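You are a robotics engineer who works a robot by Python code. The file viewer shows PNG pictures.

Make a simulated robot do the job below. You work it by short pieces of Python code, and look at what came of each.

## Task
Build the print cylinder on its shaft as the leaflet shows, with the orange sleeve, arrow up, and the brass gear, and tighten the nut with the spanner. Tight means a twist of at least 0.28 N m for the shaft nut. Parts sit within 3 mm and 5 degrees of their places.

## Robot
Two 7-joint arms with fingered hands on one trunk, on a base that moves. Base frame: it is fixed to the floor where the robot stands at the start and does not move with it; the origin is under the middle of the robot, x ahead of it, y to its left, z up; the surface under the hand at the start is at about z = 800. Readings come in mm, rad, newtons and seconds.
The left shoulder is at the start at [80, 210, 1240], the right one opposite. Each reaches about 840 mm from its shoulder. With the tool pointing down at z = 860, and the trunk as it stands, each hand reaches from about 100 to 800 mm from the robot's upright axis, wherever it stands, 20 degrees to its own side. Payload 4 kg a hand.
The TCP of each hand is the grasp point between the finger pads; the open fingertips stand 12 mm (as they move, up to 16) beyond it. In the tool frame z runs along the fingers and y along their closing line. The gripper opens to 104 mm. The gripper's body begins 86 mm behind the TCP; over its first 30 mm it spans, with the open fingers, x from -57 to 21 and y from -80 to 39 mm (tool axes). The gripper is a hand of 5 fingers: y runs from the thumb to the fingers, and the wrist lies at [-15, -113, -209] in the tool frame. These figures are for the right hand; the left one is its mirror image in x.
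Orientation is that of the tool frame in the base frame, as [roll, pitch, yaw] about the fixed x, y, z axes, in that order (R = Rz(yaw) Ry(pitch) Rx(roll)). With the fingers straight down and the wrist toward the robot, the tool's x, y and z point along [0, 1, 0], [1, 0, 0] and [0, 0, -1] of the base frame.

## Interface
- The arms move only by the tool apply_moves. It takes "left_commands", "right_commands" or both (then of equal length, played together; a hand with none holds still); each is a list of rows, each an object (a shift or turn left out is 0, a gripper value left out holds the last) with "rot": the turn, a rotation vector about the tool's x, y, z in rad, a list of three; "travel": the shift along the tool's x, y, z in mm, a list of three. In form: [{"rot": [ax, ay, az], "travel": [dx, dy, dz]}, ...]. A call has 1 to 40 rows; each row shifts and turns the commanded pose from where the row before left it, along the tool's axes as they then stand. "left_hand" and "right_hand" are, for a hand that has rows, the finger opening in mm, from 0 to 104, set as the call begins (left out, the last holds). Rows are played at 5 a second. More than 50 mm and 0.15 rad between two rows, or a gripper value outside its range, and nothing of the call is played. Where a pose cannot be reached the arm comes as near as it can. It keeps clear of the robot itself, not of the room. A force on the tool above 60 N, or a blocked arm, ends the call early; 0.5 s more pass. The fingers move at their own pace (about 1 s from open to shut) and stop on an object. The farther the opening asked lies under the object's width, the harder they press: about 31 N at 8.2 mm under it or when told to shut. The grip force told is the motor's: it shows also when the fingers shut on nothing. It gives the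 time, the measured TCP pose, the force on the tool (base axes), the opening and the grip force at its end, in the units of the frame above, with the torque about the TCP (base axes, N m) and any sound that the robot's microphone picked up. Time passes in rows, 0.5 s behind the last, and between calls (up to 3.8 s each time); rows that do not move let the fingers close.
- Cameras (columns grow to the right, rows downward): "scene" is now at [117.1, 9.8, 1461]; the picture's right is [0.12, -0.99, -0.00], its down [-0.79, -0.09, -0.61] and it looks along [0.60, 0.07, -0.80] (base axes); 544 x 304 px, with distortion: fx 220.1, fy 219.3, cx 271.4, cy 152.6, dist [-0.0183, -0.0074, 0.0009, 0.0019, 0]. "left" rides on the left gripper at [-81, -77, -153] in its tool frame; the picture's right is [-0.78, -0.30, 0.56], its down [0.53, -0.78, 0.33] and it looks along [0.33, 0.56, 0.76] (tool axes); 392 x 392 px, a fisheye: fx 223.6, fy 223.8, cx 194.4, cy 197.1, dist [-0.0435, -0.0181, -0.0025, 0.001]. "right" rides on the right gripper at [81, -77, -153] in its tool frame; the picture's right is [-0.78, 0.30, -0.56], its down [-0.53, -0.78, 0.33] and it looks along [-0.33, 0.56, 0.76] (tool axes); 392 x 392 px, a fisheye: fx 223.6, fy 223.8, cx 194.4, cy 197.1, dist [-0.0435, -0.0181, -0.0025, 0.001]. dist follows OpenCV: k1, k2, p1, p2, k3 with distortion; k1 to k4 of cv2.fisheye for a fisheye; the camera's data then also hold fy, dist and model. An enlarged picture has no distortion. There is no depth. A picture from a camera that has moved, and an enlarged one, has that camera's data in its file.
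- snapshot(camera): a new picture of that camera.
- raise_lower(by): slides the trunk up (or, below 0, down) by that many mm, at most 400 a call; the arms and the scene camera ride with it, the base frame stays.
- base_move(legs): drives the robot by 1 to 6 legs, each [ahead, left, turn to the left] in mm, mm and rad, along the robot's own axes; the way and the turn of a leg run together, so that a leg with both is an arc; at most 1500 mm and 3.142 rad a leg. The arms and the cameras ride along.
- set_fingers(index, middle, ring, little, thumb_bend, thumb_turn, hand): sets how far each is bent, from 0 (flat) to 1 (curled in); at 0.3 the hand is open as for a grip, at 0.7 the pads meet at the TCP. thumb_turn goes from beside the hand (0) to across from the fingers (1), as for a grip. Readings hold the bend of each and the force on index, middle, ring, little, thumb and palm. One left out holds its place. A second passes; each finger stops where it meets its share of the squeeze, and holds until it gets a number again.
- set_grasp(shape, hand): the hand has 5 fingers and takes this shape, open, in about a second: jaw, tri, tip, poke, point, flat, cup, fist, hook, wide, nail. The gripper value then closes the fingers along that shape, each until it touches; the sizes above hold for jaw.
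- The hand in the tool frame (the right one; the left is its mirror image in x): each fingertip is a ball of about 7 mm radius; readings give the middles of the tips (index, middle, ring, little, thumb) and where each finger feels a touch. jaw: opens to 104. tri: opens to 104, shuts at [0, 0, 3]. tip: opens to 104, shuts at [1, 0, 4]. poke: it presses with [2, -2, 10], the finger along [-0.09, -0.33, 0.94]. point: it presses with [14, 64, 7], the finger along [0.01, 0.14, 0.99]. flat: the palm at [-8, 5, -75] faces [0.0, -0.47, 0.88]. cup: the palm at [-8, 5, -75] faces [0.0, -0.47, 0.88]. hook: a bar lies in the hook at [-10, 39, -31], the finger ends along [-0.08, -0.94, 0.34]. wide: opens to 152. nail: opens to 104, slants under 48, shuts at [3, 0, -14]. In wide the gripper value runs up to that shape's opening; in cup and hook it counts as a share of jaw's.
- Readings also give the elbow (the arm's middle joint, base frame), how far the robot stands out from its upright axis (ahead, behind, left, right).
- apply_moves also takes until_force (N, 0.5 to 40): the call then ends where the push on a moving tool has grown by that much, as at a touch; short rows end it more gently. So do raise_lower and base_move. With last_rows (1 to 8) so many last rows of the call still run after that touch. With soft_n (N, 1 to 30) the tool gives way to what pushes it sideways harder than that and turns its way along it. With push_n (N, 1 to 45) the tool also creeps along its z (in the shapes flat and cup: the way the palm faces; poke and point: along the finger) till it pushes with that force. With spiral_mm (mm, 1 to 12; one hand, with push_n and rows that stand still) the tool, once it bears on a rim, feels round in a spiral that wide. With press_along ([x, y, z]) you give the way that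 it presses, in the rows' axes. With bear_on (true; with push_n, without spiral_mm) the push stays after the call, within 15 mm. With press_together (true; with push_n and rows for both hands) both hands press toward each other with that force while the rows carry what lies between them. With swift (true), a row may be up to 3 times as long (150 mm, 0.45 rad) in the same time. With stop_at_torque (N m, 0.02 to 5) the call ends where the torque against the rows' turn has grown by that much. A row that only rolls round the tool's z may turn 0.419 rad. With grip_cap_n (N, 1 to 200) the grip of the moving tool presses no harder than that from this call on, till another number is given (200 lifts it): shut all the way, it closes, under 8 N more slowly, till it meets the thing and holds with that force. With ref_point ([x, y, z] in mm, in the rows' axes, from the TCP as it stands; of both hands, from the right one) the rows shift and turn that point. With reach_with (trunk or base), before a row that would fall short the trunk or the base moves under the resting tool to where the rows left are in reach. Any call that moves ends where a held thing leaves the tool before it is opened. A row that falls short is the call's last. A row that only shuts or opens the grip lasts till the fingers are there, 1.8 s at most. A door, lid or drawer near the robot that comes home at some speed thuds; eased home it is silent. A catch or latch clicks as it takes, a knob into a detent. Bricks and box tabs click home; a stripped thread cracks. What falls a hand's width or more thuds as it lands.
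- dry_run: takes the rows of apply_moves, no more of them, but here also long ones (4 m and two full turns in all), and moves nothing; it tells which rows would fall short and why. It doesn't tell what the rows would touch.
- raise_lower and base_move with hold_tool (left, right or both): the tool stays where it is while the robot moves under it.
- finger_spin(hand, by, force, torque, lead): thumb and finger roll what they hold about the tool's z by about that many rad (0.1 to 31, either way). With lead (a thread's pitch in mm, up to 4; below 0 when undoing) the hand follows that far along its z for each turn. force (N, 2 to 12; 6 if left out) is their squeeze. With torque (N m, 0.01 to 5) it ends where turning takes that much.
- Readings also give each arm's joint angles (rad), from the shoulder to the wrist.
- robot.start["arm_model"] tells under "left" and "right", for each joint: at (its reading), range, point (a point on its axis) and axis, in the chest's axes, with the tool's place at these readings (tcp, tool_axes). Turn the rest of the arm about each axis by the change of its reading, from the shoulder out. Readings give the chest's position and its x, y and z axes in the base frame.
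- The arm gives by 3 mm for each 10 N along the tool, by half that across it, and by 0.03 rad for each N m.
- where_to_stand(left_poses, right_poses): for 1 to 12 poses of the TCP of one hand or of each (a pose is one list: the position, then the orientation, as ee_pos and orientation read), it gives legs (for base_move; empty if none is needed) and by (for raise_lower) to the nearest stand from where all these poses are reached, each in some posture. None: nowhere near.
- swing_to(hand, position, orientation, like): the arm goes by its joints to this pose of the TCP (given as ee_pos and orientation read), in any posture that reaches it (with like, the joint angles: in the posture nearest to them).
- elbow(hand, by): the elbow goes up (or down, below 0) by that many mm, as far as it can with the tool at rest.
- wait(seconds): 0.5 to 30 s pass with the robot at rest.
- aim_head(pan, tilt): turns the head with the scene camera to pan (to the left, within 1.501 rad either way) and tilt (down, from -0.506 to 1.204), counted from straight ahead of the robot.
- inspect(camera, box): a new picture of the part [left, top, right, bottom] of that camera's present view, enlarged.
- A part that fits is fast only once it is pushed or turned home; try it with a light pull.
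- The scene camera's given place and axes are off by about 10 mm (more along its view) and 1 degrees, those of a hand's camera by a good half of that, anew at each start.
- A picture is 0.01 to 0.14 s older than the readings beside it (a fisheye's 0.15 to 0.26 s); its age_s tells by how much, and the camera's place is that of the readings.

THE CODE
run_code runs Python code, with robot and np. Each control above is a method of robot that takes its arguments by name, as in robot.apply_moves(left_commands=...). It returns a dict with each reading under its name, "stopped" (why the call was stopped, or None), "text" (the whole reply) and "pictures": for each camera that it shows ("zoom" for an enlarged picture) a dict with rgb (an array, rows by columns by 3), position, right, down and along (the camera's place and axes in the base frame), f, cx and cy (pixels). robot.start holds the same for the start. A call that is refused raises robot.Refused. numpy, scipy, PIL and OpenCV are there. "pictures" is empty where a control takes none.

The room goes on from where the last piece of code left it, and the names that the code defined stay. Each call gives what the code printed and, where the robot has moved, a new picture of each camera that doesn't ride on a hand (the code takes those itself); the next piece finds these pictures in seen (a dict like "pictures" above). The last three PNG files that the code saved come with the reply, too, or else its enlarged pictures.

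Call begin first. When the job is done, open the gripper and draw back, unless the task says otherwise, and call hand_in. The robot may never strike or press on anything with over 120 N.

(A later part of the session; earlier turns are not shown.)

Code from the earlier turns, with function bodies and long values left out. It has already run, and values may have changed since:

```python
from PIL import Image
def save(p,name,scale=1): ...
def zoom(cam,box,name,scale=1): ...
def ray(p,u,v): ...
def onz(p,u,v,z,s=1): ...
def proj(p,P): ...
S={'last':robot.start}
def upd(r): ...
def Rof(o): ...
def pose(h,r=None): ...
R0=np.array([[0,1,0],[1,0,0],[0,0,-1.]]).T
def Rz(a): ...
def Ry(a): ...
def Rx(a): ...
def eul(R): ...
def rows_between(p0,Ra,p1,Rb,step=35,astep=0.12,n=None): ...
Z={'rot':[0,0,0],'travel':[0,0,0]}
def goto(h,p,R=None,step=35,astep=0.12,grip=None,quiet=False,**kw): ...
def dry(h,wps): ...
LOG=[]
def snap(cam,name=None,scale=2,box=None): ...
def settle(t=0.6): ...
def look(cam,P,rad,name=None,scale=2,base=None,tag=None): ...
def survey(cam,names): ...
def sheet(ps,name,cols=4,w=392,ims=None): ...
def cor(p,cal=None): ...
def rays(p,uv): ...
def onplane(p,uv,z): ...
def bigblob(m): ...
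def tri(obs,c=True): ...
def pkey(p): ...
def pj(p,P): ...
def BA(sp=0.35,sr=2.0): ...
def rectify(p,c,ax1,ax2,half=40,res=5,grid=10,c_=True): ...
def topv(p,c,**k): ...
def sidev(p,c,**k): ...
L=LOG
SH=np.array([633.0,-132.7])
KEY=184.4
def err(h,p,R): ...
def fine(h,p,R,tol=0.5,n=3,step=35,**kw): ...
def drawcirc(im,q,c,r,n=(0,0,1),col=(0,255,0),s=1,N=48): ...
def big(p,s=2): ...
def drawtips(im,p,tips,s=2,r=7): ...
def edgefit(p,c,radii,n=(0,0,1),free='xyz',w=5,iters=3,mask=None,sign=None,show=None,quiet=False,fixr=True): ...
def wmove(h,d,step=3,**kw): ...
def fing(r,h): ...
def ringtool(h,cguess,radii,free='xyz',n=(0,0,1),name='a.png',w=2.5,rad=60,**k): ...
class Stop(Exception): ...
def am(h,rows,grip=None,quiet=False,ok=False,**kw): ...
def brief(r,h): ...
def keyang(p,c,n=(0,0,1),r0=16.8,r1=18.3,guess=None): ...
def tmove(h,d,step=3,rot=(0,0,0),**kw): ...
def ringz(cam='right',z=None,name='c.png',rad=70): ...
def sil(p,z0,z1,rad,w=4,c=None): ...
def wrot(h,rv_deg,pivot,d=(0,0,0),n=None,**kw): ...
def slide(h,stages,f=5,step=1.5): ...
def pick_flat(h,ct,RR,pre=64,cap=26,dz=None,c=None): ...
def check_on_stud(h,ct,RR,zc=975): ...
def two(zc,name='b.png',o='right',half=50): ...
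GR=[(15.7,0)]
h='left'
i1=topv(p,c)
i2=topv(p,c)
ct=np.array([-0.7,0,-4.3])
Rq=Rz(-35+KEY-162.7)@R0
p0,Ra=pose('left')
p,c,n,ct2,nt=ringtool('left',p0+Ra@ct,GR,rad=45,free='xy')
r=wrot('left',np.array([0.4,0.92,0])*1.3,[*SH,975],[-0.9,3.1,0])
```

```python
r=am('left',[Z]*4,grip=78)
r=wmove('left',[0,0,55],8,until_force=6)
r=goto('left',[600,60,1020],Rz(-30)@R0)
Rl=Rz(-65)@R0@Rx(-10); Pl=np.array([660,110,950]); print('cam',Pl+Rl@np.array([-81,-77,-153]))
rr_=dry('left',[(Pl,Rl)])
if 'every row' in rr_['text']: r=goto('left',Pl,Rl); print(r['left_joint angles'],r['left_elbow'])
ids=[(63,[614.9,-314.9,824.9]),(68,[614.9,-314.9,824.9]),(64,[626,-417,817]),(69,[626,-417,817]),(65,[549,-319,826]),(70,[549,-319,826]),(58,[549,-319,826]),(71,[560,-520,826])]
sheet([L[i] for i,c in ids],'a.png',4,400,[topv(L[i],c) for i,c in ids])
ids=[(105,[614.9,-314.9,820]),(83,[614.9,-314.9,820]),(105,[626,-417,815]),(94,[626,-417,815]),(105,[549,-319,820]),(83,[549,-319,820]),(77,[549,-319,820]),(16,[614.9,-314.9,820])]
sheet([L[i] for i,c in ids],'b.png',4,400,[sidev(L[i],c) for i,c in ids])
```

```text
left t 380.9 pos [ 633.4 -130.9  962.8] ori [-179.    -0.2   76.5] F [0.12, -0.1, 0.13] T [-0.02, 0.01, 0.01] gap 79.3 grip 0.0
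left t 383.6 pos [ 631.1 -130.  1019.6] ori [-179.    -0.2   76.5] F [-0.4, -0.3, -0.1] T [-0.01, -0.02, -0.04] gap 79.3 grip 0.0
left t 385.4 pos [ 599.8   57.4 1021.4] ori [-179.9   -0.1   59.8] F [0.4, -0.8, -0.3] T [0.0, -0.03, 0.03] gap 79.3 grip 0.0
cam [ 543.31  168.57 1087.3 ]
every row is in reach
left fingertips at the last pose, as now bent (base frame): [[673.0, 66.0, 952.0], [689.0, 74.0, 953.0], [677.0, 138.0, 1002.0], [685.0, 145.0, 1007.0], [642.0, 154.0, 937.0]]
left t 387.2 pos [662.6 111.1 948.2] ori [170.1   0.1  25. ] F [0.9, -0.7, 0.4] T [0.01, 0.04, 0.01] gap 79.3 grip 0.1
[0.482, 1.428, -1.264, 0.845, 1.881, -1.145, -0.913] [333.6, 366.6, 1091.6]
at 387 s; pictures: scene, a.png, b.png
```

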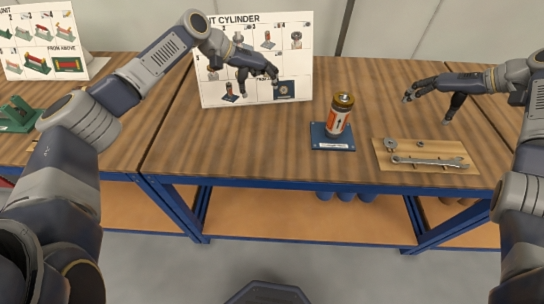

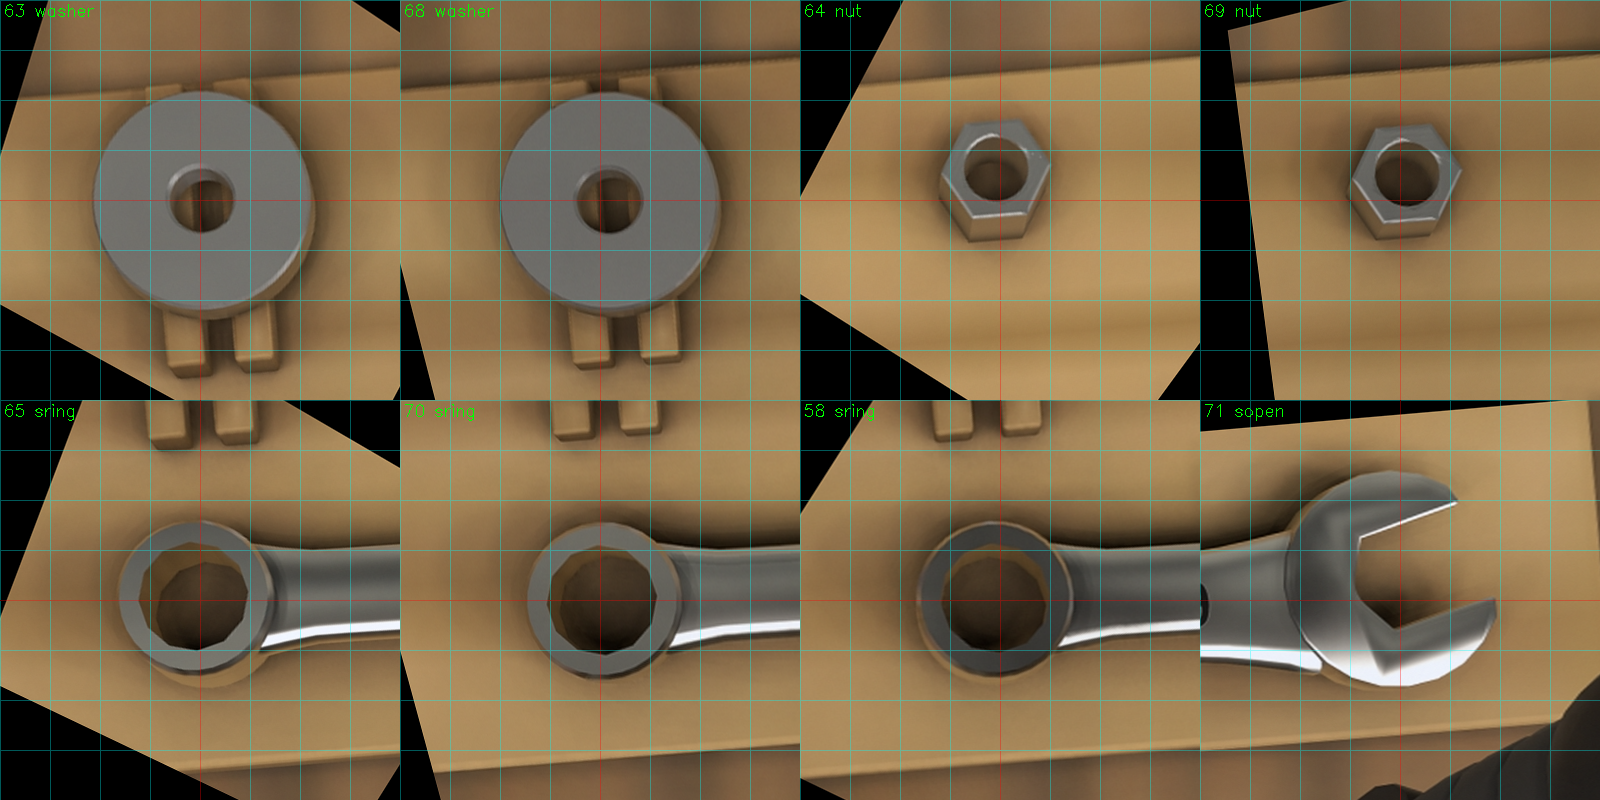

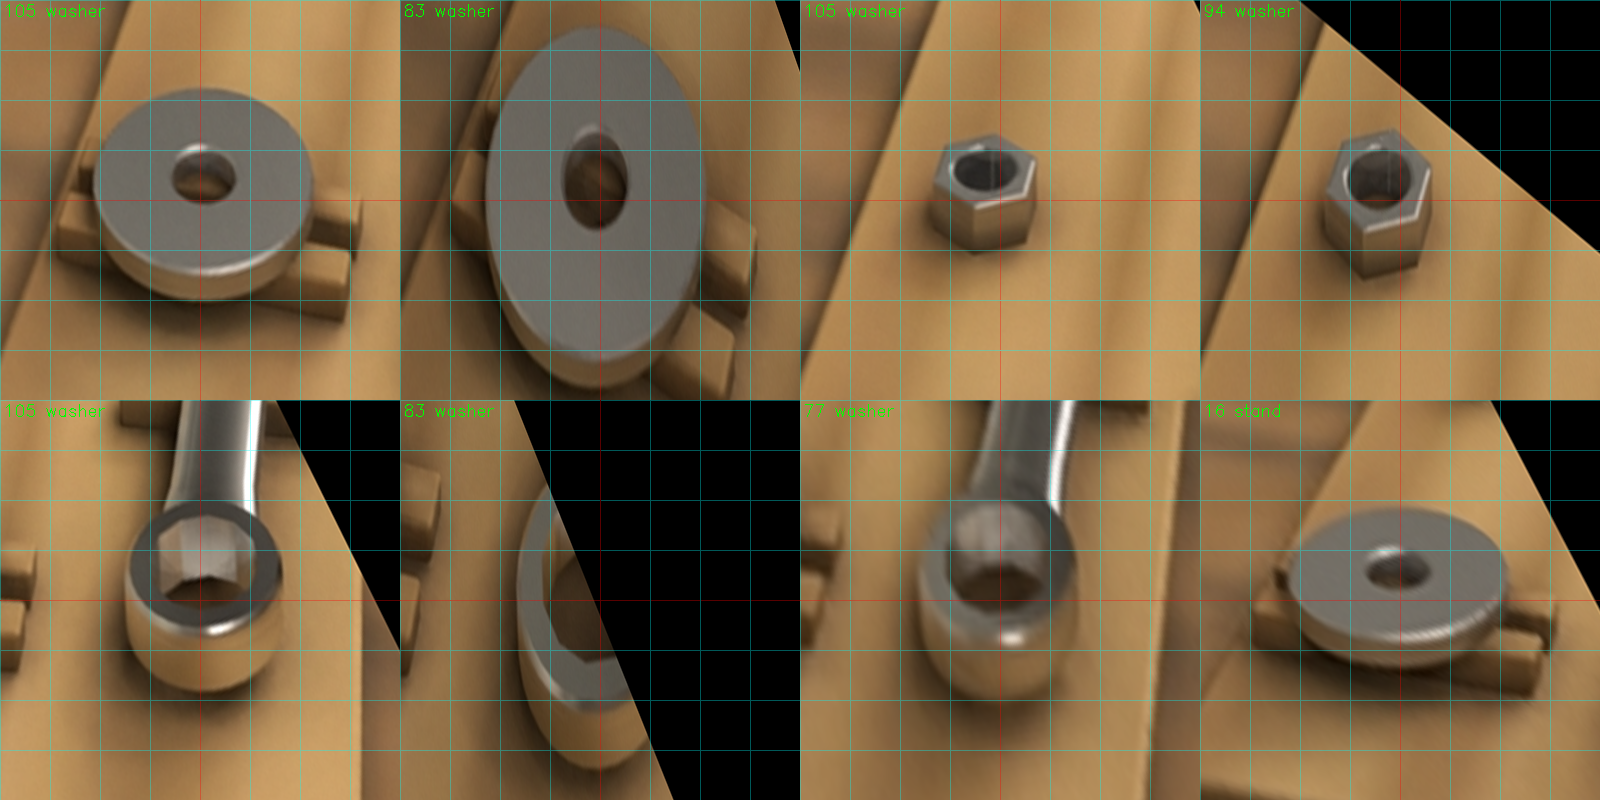

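```python
WA=np.array([614.9,-315.2]); WR=[(21.6,0),(6.7,0)]
for y0 in (94,80,70):
    print(y0); dry('right',[([*WA,900],Rz(y0)@R0),([*WA,820],Rz(y0)@R0),([*WA,1010],Rz(y0-40)@R0),([*SH,1010],Rz(20)@R0),([*SH,975],Rz(20)@R0)])
r=upd(robot.set_grasp(shape='tri',hand='right'))
```

```text
94
right hand would fall short: row 2 (row 2: joint 4 at its end (1 is at the shoulder); short by 30.0 mm and 0.0 rad; another posture of the arm reaches the last pose; with reach_with the robot looks for a place from which the rows are in reach)
right fingertips at the last pose, as now bent (base frame): [[685.0, -108.0, 972.0], [691.0, -123.0, 971.0], [697.0, -139.0, 975.0], [700.0, -154.0, 994.0], [576.0, -154.0, 973.0]]
80
every row is in reach
right fingertips at the last pose, as now bent (base frame): [[684.0, -108.0, 972.0], [691.0, -123.0, 971.0], [697.0, -139.0, 975.0], [700.0, -154.0, 994.0], [576.0, -154.0, 973.0]]
70
every row is in reach
right fingertips at the last pose, as now bent (base frame): [[684.0, -108.0, 972.0], [691.0, -123.0, 971.0], [697.0, -139.0, 975.0], [700.0, -154.0, 994.0], [576.0, -154.0, 973.0]]
at 388 s; pictures: scene
```

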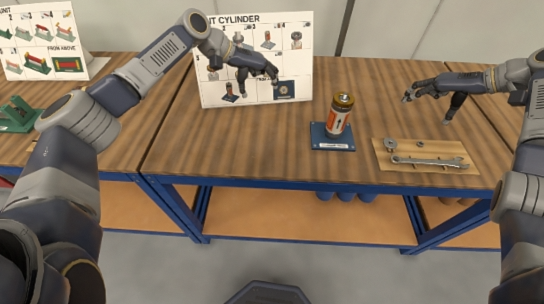

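```python
Rp=Rz(75)@R0
r=goto('right',[*WA,900],Rp,grip=64)
r=fine('right',[*WA,846],Rp,n=1,step=15); print(r['right_joint angles'],r['right_elbow']); fing(r,'right')
p,c,n,ct,nt=ringtool('right',[*WA,825],WR,w=3,free='xy',rad=65)
v=big(p); drawcirc(v,cor(p),c,21.6,s=2); drawtips(v,p,[S['last']['right_fingertips'][i] for i in (0,1,4)]); Image.fromarray(v).save('a.png')
edgefit(p,c,WR,free='xyz',w=2)
p2=look('scene',[*WA,850],110,'b.png',2)
```

```text
right t 389.4 pos [ 615.4 -315.6  901.2] ori [-179.9    0.   165.1] F [0.0, -0.3, 0.2] T [0.0, -0.02, 0.01] gap 59.5 grip 0.1
right t 392.3 pos [ 616.1 -316.1  845.9] ori [-179.9    0.   165. ] F [0.5, -0.4, -0.1] T [0.01, 0.02, 0.0] gap 62.4 grip 0.0
   err [-1.2  0.9  0.1] [ 0.14 -0.04 -0.01] tries 0
[0.532, 1.183, -0.506, 0.545, 1.114, -1.653, -1.529] [308.8, -354.5, 1010.9]
   tips [[9.3, 38.7, 4.2], [-8.6, 38.7, 3.8], [-25.2, -6.8, -54.6], [-36.7, -8.2, -62.0], [-0.2, -40.0, 2.8]] ff [0.1, 0.0, 0.0, 0.0, 0.1, 0.0] bend [0.46, 0.46, 0.95, 0.96, 0.47, 0.99]
fit c [ 613.98 -312.61  825.  ] n [0. 0.] r [21.6  6.7] inliers 102 / 174
  in tool: top centre [ 2.95  2.87 20.99] normal [ 0. -0. -1.] tcp [ 616.1 -316.1  846. ]
fit c [ 612.66 -313.5   827.82] n [0. 0.] r [21.6  6.7] inliers 94 / 175
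at 393 s; pictures: scene, a.png, b.png
```

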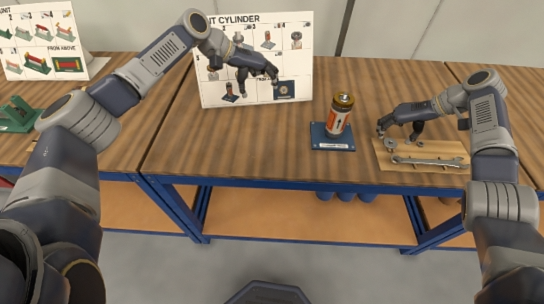

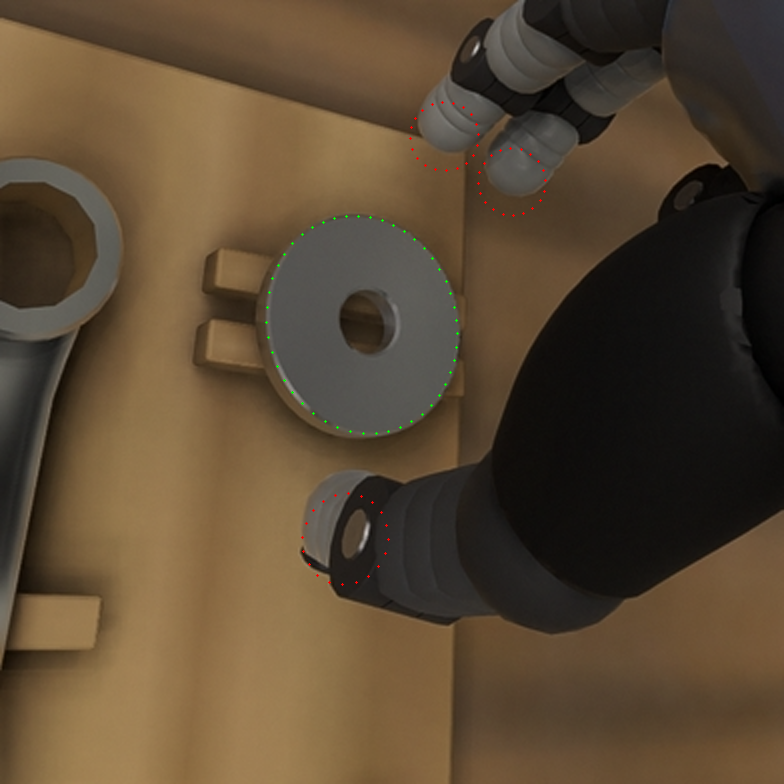

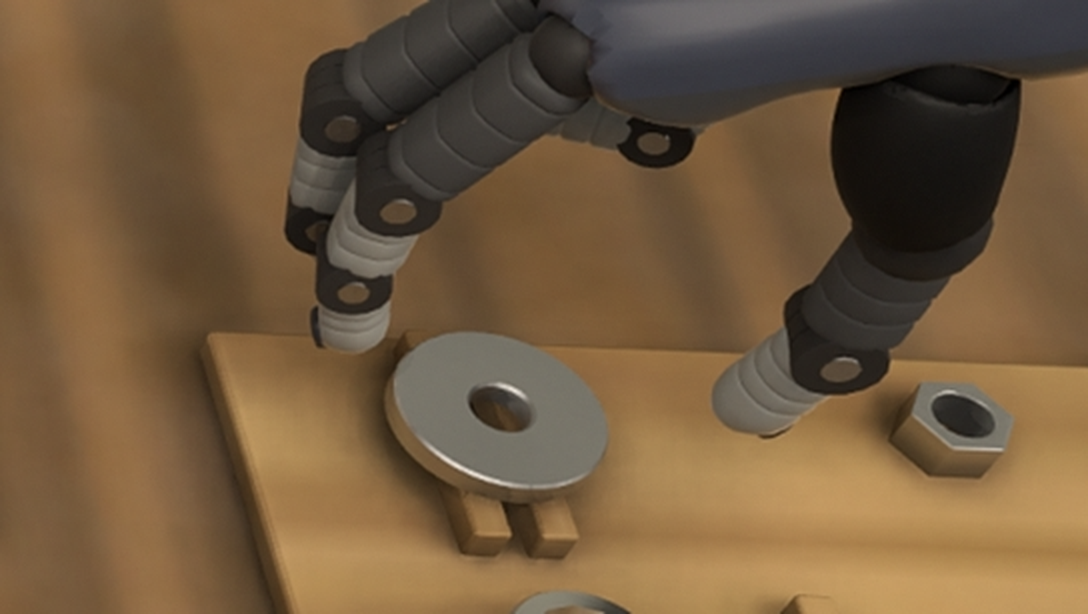

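```python
h='right'
r=tmove(h,[2.6,1.0,0]); r=tmove(h,[0,0,16],3,until_force=3)
r=tmove(h,[0,0,14],1.0,until_force=2.5); fing(r,h); r=settle(); brief(r,h); fing(r,h)
p,c,n,ct,nt=ringtool('right',[*WA,825],WR,w=3,free='xy',rad=65)
p2=look('scene',[*WA,830],60,'b.png',2)
pl=look('left',[*WA,825],60,'c.png',2)
```

```text
right t 393.5 pos [ 612.4 -313.5  846.9] ori [-180.    0.  165.] F [-0.1, 1.0, 0.5] T [-0.01, -0.02, -0.01] gap 62.4 grip 0.2
right t 395.1 pos [ 612.8 -313.4  829.7] ori [179.8  -0.2 165.2] F [1.0, 0.1, 0.3] T [0.0, 0.03, 0.02] gap 62.4 grip 0.0
right t 398.1 pos [ 612.4 -312.7  821.3] ori [179.7  -0.2 165.2] F [0.0, -0.2, 0.9] T [0.01, 0.02, -0.01] gap 62.2 grip 0.1
   >> stopped in row 12 (right hand): the force on the tool changed by as much as was asked; the commanded pose now lies on the row's line, as far along as the tool got
   tips [[9.3, 38.7, 4.2], [-8.6, 38.7, 3.8], [-25.2, -6.8, -54.6], [-36.7, -8.2, -62.0], [-0.2, -40.0, 2.8]] ff [0.0, 0.4, 0.1, 0.1, 0.0, 0.0] bend [0.45, 0.46, 0.95, 0.96, 0.48, 0.99]
right t 398.6 pos [ 612.9 -313.5  820. ] ori [179.7  -0.1 165.2] F [0.09, -0.08, 1.12] T [0.06, -0.07, -0.05] gap 63.4 grip 0.0
   tips [[9.3, 38.7, 4.2], [-8.6, 38.7, 3.8], [-25.2, -6.8, -54.6], [-36.7, -8.2, -62.0], [-0.2, -40.0, 2.8]] ff [0.0, 2.1, 0.1, 0.0, 0.0, 0.0] bend [0.45, 0.45, 0.95, 0.96, 0.46, 0.99]
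fit c [ 615.09 -312.98  825.  ] n [0. 0.] r [21.6  6.7] inliers 69 / 159
  in tool: top centre [-2.16  1.57 -5.3 ] normal [ 0.    0.01 -1.  ] tcp [ 612.6 -313.9  819.7]
at 399 s; pictures: scene, a.png, b.png, c.png
```

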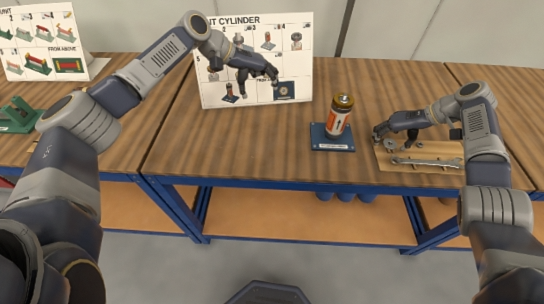

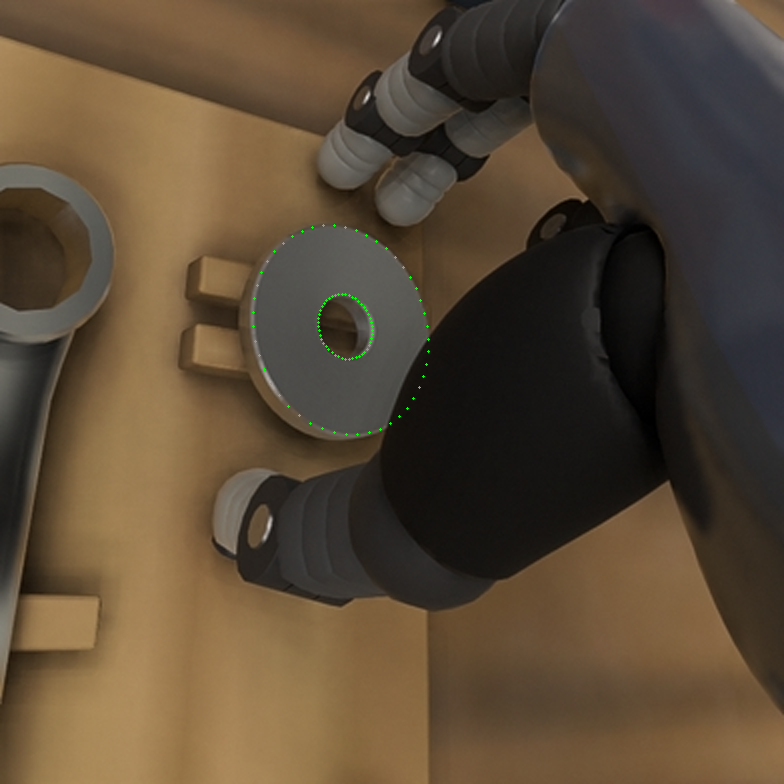

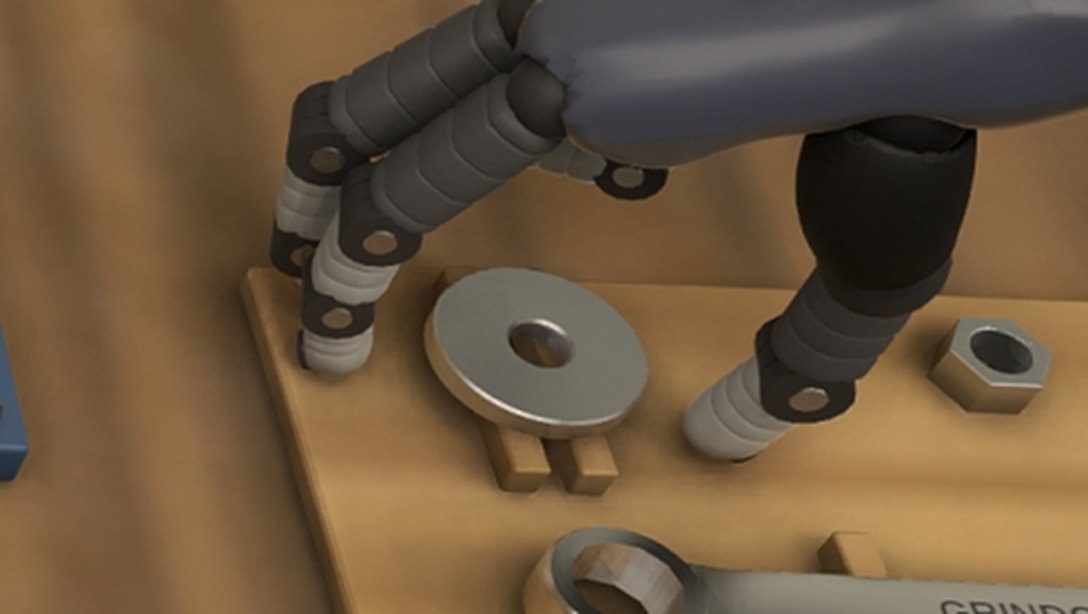

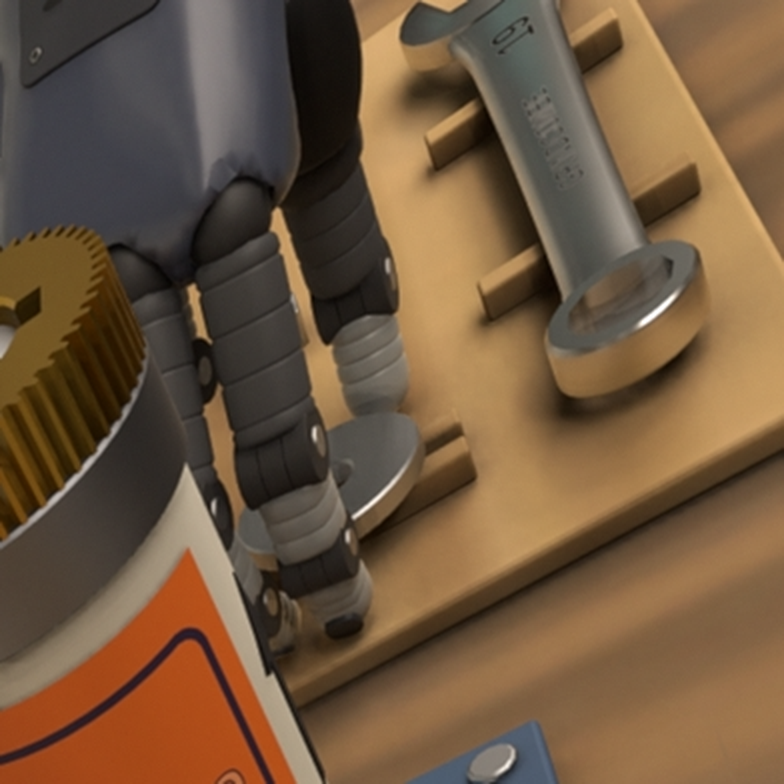

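```python
r=tmove(h,[0,0,-4.0]); r=tmove(h,[-1.3,0.5,0])
r=am(h,[Z]*3,grip=50,quiet=True)
r=am(h,[Z]*8,grip=0,grip_cap_n=12); fing(r,h); print(r.get(h+'_touch'))
p,c,n,ct,nt=ringtool('right',[*WA,825],WR,w=3,free='xy',rad=50,name='c.png')
r=tmove(h,[0,0,-7],3,quiet=True)
r=am(h,[{'rot':[0,0,0],'travel':[0,0,s*12]} for s in (-1,1)]*4,quiet=True); r=settle(1.5); brief(r,h); fing(r,h); print(r.get(h+'_touch'))
p0,Ra=pose(h); p,c,n,ct2,nt=ringtool(h,p0+Ra@ct,WR,free='xy',rad=50)
p2=look('scene',[*WA,835],60,'b.png',2)
```

```text
right t 399.8 pos [ 612.1 -314.2  822.9] ori [179.8  -0.2 165.1] F [0.8, -0.1, 0.0] T [0.0, -0.03, 0.03] gap 63.3 grip 0.0
right t 400.2 pos [ 614.3 -314.1  824.1] ori [179.8  -0.2 165.1] F [-0.4, -0.6, -0.4] T [0.01, -0.02, 0.01] gap 63.1 grip 0.1
right t 404.0 pos [ 614.7 -314.   823.7] ori [179.8  -0.2 165.1] F [0.07, 0.04, -0.04] T [-0.04, -0.01, 0.0] gap 36.2 grip 12.1
   tips [[8.3, 25.4, 3.6], [-8.2, 25.7, 4.3], [-24.4, -4.5, -66.3], [-37.9, -4.9, -70.7], [1.4, -26.2, 2.8]] ff [5.5, 6.6, 0.0, 0.1, 11.7, 0.0] bend [0.56, 0.56, 1.0, 1.0, 0.55, 1.0]
[[7.3, 19.6, 3.6], [-6.7, 20.8, 4.5], None, None, [-0.5, -22.1, 3.1]]
fit c [ 615.25 -311.87  825.  ] n [0. 0.] r [21.6  6.7] inliers 95 / 151
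  in tool: top centre [ 0.02  2.2  -1.39] normal [ 0.  0. -1.] tcp [ 614.7 -314.   823.6]
right t 409.0 pos [ 614.5 -313.3  830.5] ori [179.8  -0.2 165.1] F [0.09, -0.13, -0.86] T [-0.01, -0.01, 0.0] gap 36.2 grip 11.9
   tips [[8.3, 25.4, 3.6], [-8.2, 25.7, 4.3], [-24.4, -4.5, -66.3], [-37.9, -4.9, -70.7], [1.4, -26.2, 2.8]] ff [5.5, 6.6, 0.1, 0.0, 11.7, 0.0] bend [0.56, 0.56, 1.0, 1.0, 0.55, 1.0]
[[6.9, 20.1, 4.0], [-6.8, 21.3, 4.3], None, None, [-0.3, -22.7, 3.2]]
fit c [ 615.13 -312.7   831.9 ] n [0. 0.] r [21.6  6.7] inliers 76 / 138
  in tool: top centre [-0.45  0.74 -1.4 ] normal [ 0.  0. -1.] tcp [ 614.5 -313.3  830.5]
at 410 s; pictures: scene, c.png, a.png, b.png
```

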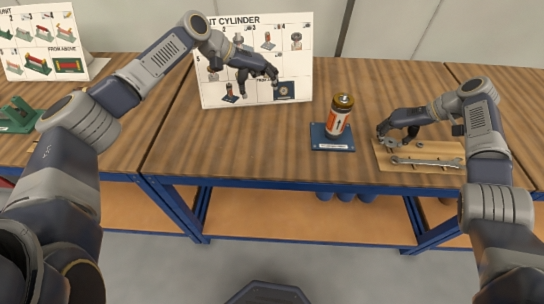

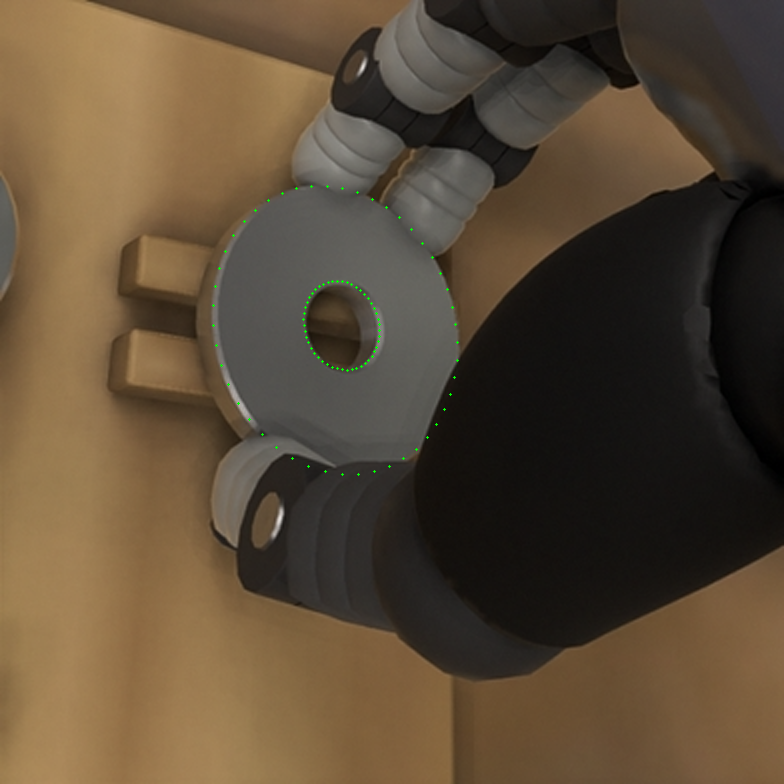

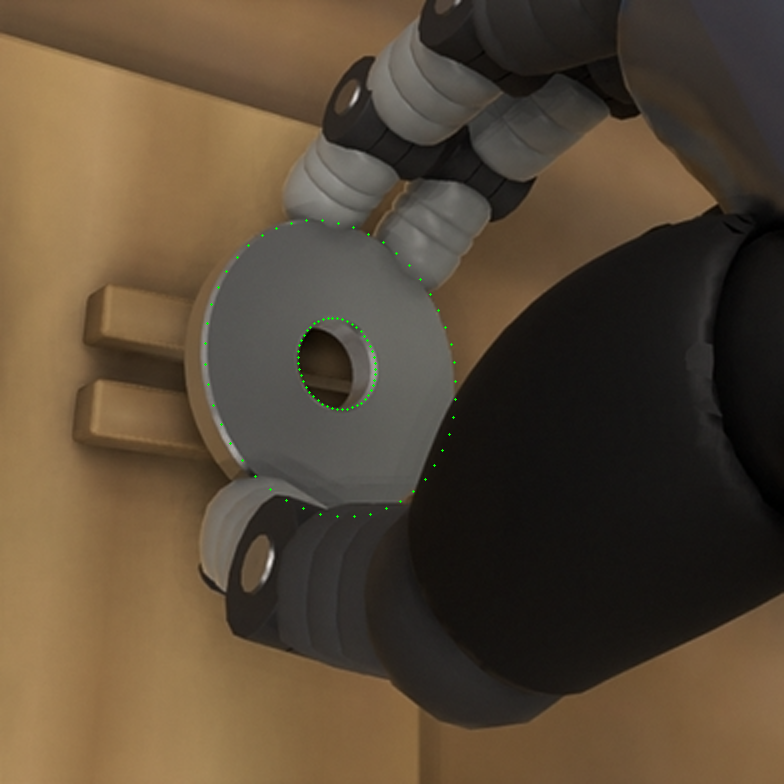

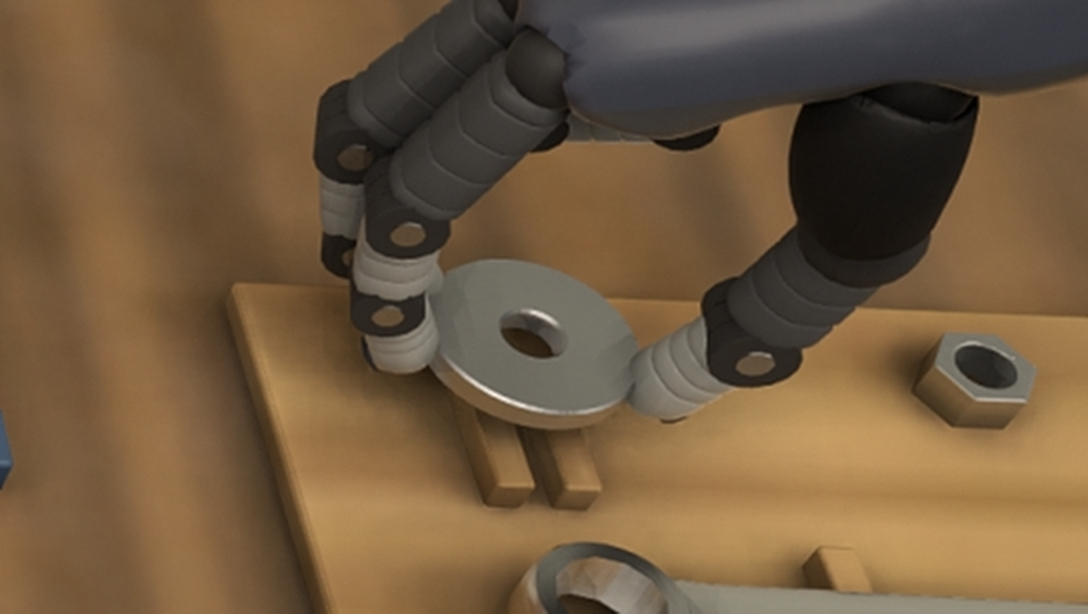

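```python
ct=np.array([-0.2,0.5,-1.0]); Rq=Rz(50)@R0
dry('right',[([615,-313,1010],Rp),([*SH,1010],Rq),([*SH,975],Rq)])
r=goto('right',[615,-313,1010],Rq,step=10); fing(r,h)
r=goto('right',np.r_[SH,1010]-Rq@ct,Rq,step=12)
r=fine('right',np.r_[SH,995]-Rq@ct,Rq,step=5,n=1); fing(r,h)
p0,Ra=pose(h); p,c,n,ct2,nt=ringtool(h,p0+Ra@ct,WR,free='xy',rad=40)
_=two(985,o='left',half=40)
```

```text
every row is in reach
right fingertips at the last pose, as now bent (base frame): [[642.0, -108.0, 971.0], [656.0, -120.0, 971.0], [648.0, -153.0, 1041.0], [657.0, -161.0, 1046.0], [614.0, -153.0, 972.0]]
right t 413.7 pos [ 614.3 -313.4 1011.1] ori [180.    0.1 139.6] F [0.5, 0.1, -0.2] T [0.0, 0.01, -0.03] gap 36.2 grip 11.7
   tips [[8.3, 25.4, 3.6], [-8.2, 25.7, 4.3], [-24.4, -4.5, -66.3], [-37.9, -4.9, -70.7], [1.4, -26.2, 2.8]] ff [5.5, 6.6, 0.0, 0.1, 11.7, 0.0] bend [0.56, 0.56, 1.0, 1.0, 0.55, 1.0]
right t 417.9 pos [ 631.9 -132.6 1009.4] ori [-179.9    0.1  139.6] F [0.4, 0.0, -1.1] T [0.03, -0.01, -0.04] gap 36.2 grip 12.1
right t 420.0 pos [ 634.7 -132.9  994.3] ori [180.    0.1 140.3] F [0.1, -0.7, -0.7] T [0.02, -0.02, 0.02] gap 36.2 grip 12.2
   err [-2.17 -0.05 -0.3 ] [ 0.01  0.07 -0.32] tries 0
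   tips [[8.3, 25.4, 3.6], [-8.2, 25.7, 4.3], [-24.4, -4.5, -66.3], [-37.9, -4.9, -70.7], [1.4, -26.2, 2.8]] ff [5.6, 6.7, 0.1, 0.1, 11.7, 0.0] bend [0.56, 0.56, 1.0, 1.0, 0.55, 1.0]
fit c [ 635.54 -131.73  995.3 ] n [0. 0.] r [21.6  6.7] inliers 72 / 149
  in tool: top centre [ 0.16  1.52 -1.  ] normal [-0.  0. -1.] tcp [ 634.7 -133.   994.3]
at 421 s; pictures: scene, a.png, b.png
```

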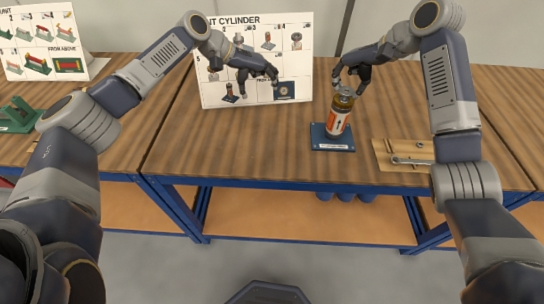

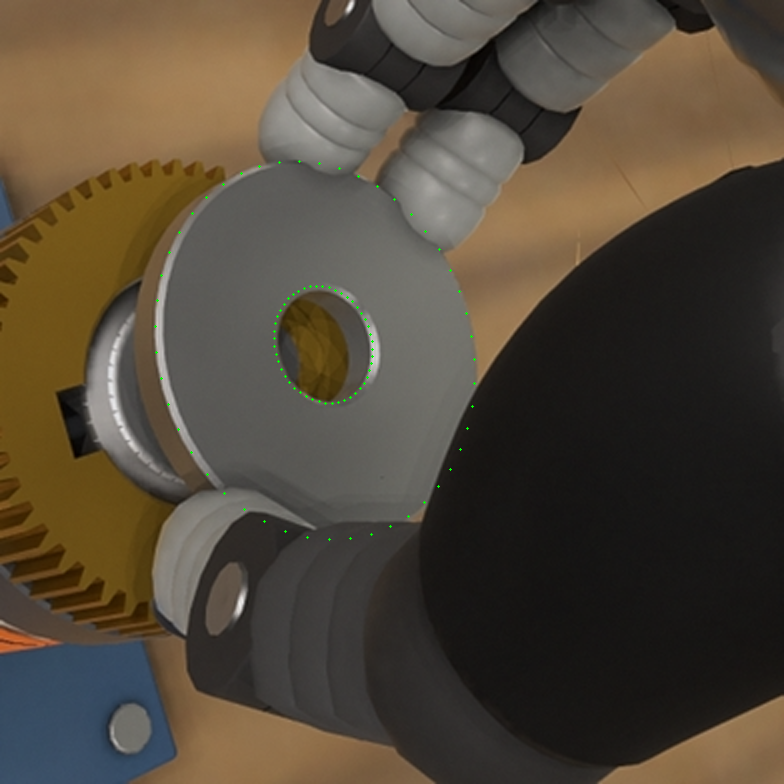

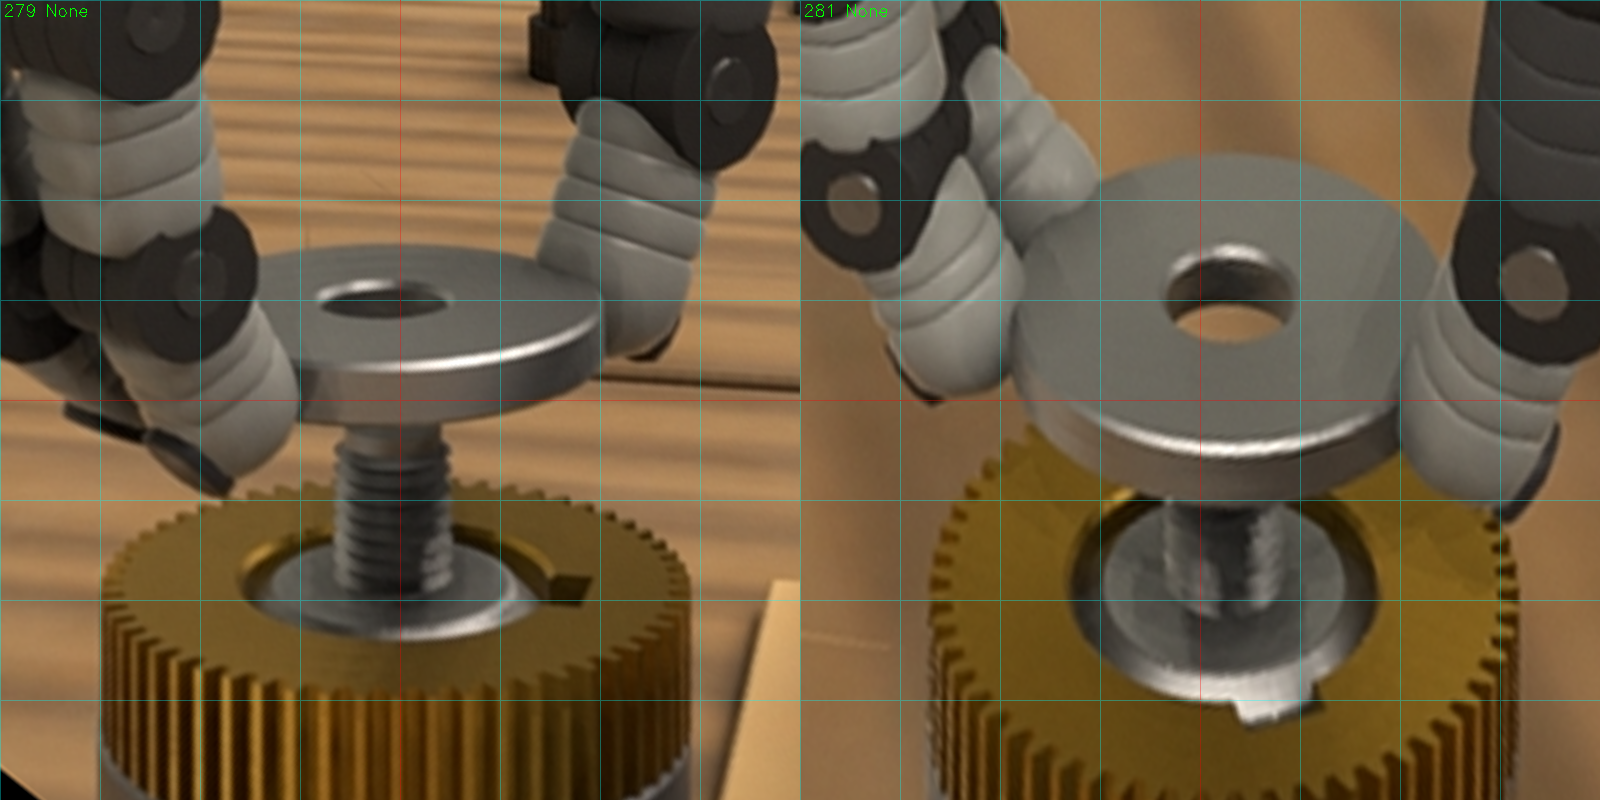

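```python
def solve2(a,b,o='left'):
    """offsets (mm, to the right in the picture) seen by the side camera and the scene camera -> world xy"""
    E=[]
    for cam in (o,'scene'):
        p=[x for x in LOG if x['cam']==cam][-1]; d=np.r_[SH,0]-cor(p)['position']; d[2]=0; d/=np.linalg.norm(d); E.append(np.cross(d,[0,0,1])[:2])
    return np.linalg.solve(np.array(E),[a,b])
d=solve2(-0.9,0.6); print(d)
r=wmove(h,np.r_[-d,-3]); settle()
_=two(982,'a.png',o='left',half=40)
st=slide(h,[5,5,4],f=3.5,step=0.7); fing(S['last'],h)
_=two(975,'b.png',o='left',half=40)
```

```text
[ 1.21 -0.96]
right t 421.1 pos [ 633.  -130.9  991.2] ori [180.   -0.1 140.3] F [1.0, 1.0, -0.1] T [-0.02, 0.01, 0.05] gap 36.2 grip 12.2
right t 424.1 pos [ 632.9 -132.2  987.7] ori [180.    0.1 140.3] F [-0.21, 0.3, -0.52] T [-0.04, 0.0, -0.01] gap 36.2 grip 12.0
right t 426.7 pos [ 632.9 -131.6  981.8] ori [180.    0.1 140.3] F [-0.1, 0.03, -0.73] T [-0.02, 0.01, 0.03] gap 36.2 grip 12.0
right t 428.7 pos [ 633.4 -131.6  979.3] ori [179.9   0.1 140.3] F [-0.12, 0.25, 0.46] T [0.03, -0.01, -0.01] gap 36.2 grip 11.5
   tips [[9.4, 23.7, 3.9], [-8.2, 25.7, 4.3], [-24.4, -4.5, -66.3], [-37.9, -4.9, -70.7], [0.0, -27.1, 2.7]] ff [6.2, 7.3, 0.1, 0.0, 12.2, 0.0] bend [0.57, 0.56, 1.0, 1.0, 0.55, 1.0]
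at 429 s; pictures: scene, a.png, b.png
```

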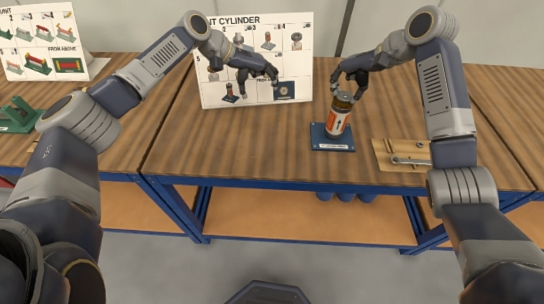

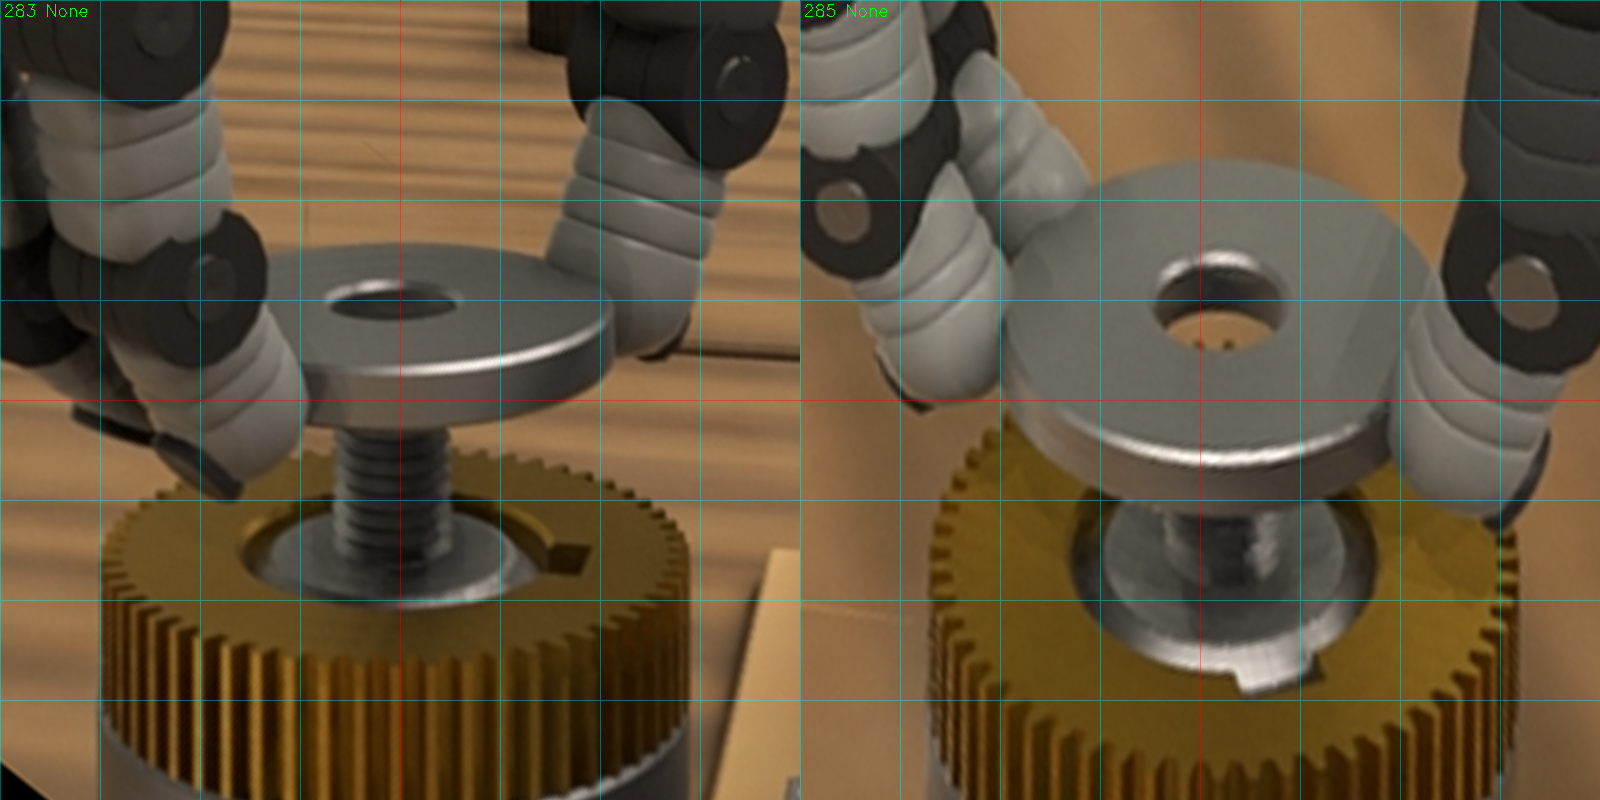

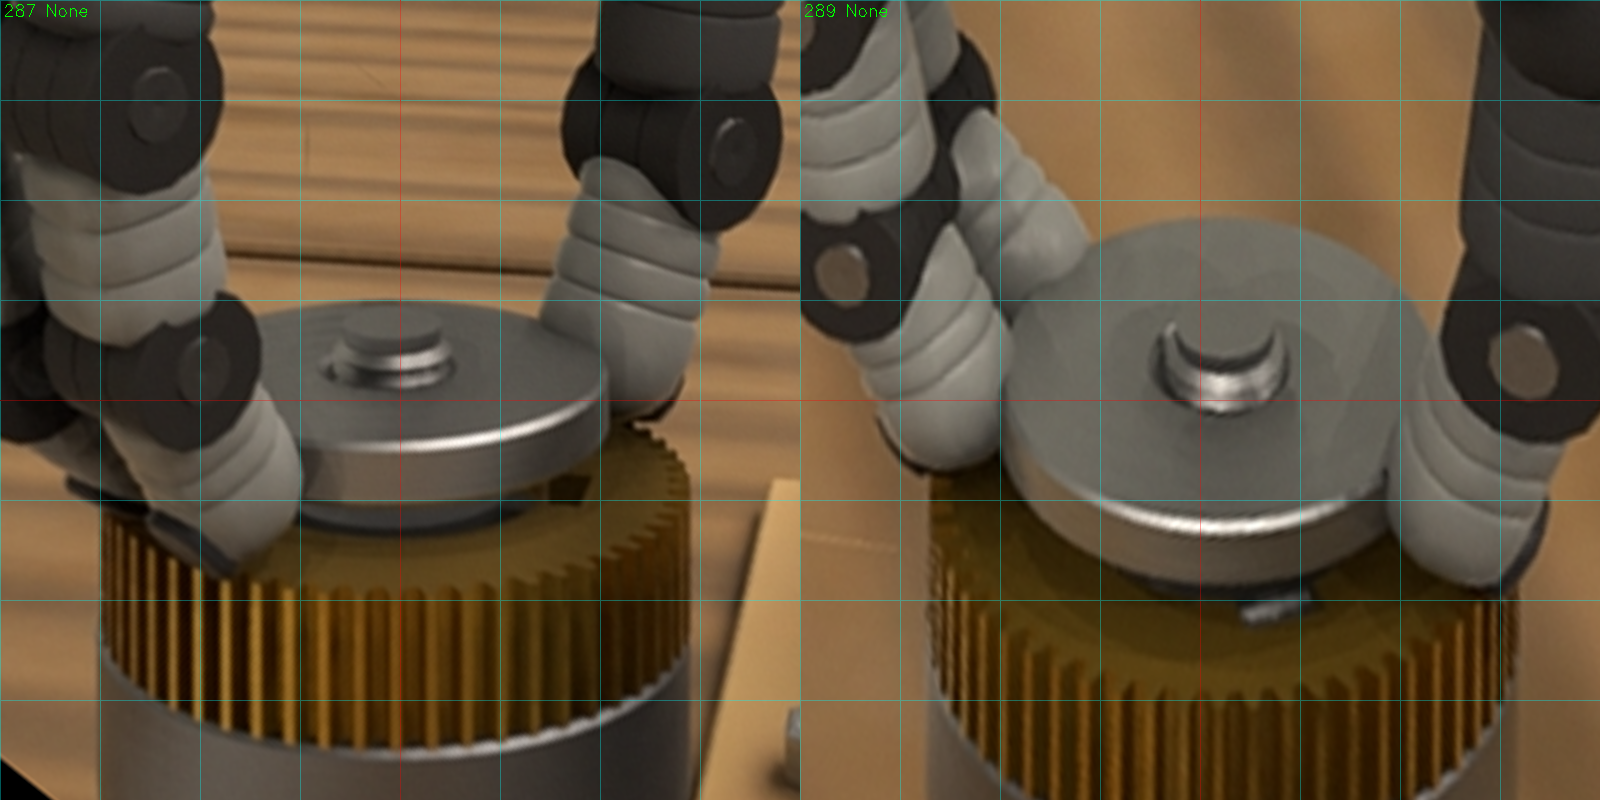

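```python
r=tmove(h,[0,0,-0.5],quiet=True)
r=am(h,[Z]*4,grip=58)
r=wmove(h,[0,0,40],8,until_force=6); settle()
_=two(975,'c.png',o='left',half=40)
NU=np.array([630.3,-417.2]); Rp=Rz(4)@R0
r=goto(h,[620,-330,1010],Rz(20)@R0)
r=upd(robot.set_grasp(shape='tip',hand=h))
dry(h,[([*NU,900],Rp),([*NU,818],Rp)])
r=goto(h,[*NU,900],Rp,grip=36)
r=fine(h,[*NU,842],Rp,n=1,step=15); fing(r,h)
settle(); p=look(h,[*NU,820],45)
v=big(p); drawtips(v,p,[S['last']['right_fingertips'][i] for i in (0,4)]); drawcirc(v,cor(p),[*NU,820.5],6.3,s=2); Image.fromarray(v).save('a.png')
Image.fromarray(topv(p,[*NU,820.5],half=20,res=16,grid=5)).save('b.png')
```

```text
right t 430.9 pos [ 632.7 -131.2  979.1] ori [180.    0.1 140.3] F [0.01, -0.05, -0.32] T [0.0, -0.01, -0.01] gap 57.5 grip 0.1
right t 433.0 pos [ 632.  -131.1 1017.7] ori [180.    0.1 140.3] F [0.3, 0.0, -0.4] T [0.01, 0.0, 0.01] gap 57.5 grip 0.1
right t 435.8 pos [ 619.  -328.4 1011.1] ori [-179.8   -0.1  109.8] F [-0.2, 0.1, -0.6] T [0.02, 0.01, 0.0] gap 57.5 grip 0.1
every row is in reach
right fingertips at the last pose, as now bent (base frame): [[689.0, -413.0, 815.0], [627.0, -428.0, 862.0], [625.0, -443.0, 873.0], [625.0, -455.0, 879.0], [572.0, -423.0, 815.0]]
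right t 438.5 pos [ 630.5 -417.6  898.3] ori [-180.    -0.4   94.2] F [-0.5, 0.3, -1.0] T [-0.02, 0.04, -0.01] gap 33.7 grip 0.1
right t 440.7 pos [ 629.5 -416.5  843.1] ori [-179.9    0.1   94.2] F [0.8, 0.4, 0.3] T [0.01, 0.01, 0.02] gap 37.5 grip 0.0
   err [ 0.8 -0.7 -1.1] [ 0.12 -0.08 -0.19] tries 0
   tips [[0.1, 24.8, 4.4], [-9.0, -3.9, -47.1], [-24.3, -6.6, -55.2], [-37.2, -7.5, -61.8], [-0.4, -26.6, 3.6]] ff [0.0, 0.0, 0.1, 0.0, 0.0, 0.0] bend [0.56, 0.93, 0.95, 0.96, 0.56, 1.0]
at 441 s; pictures: scene, c.png, a.png, b.png
```

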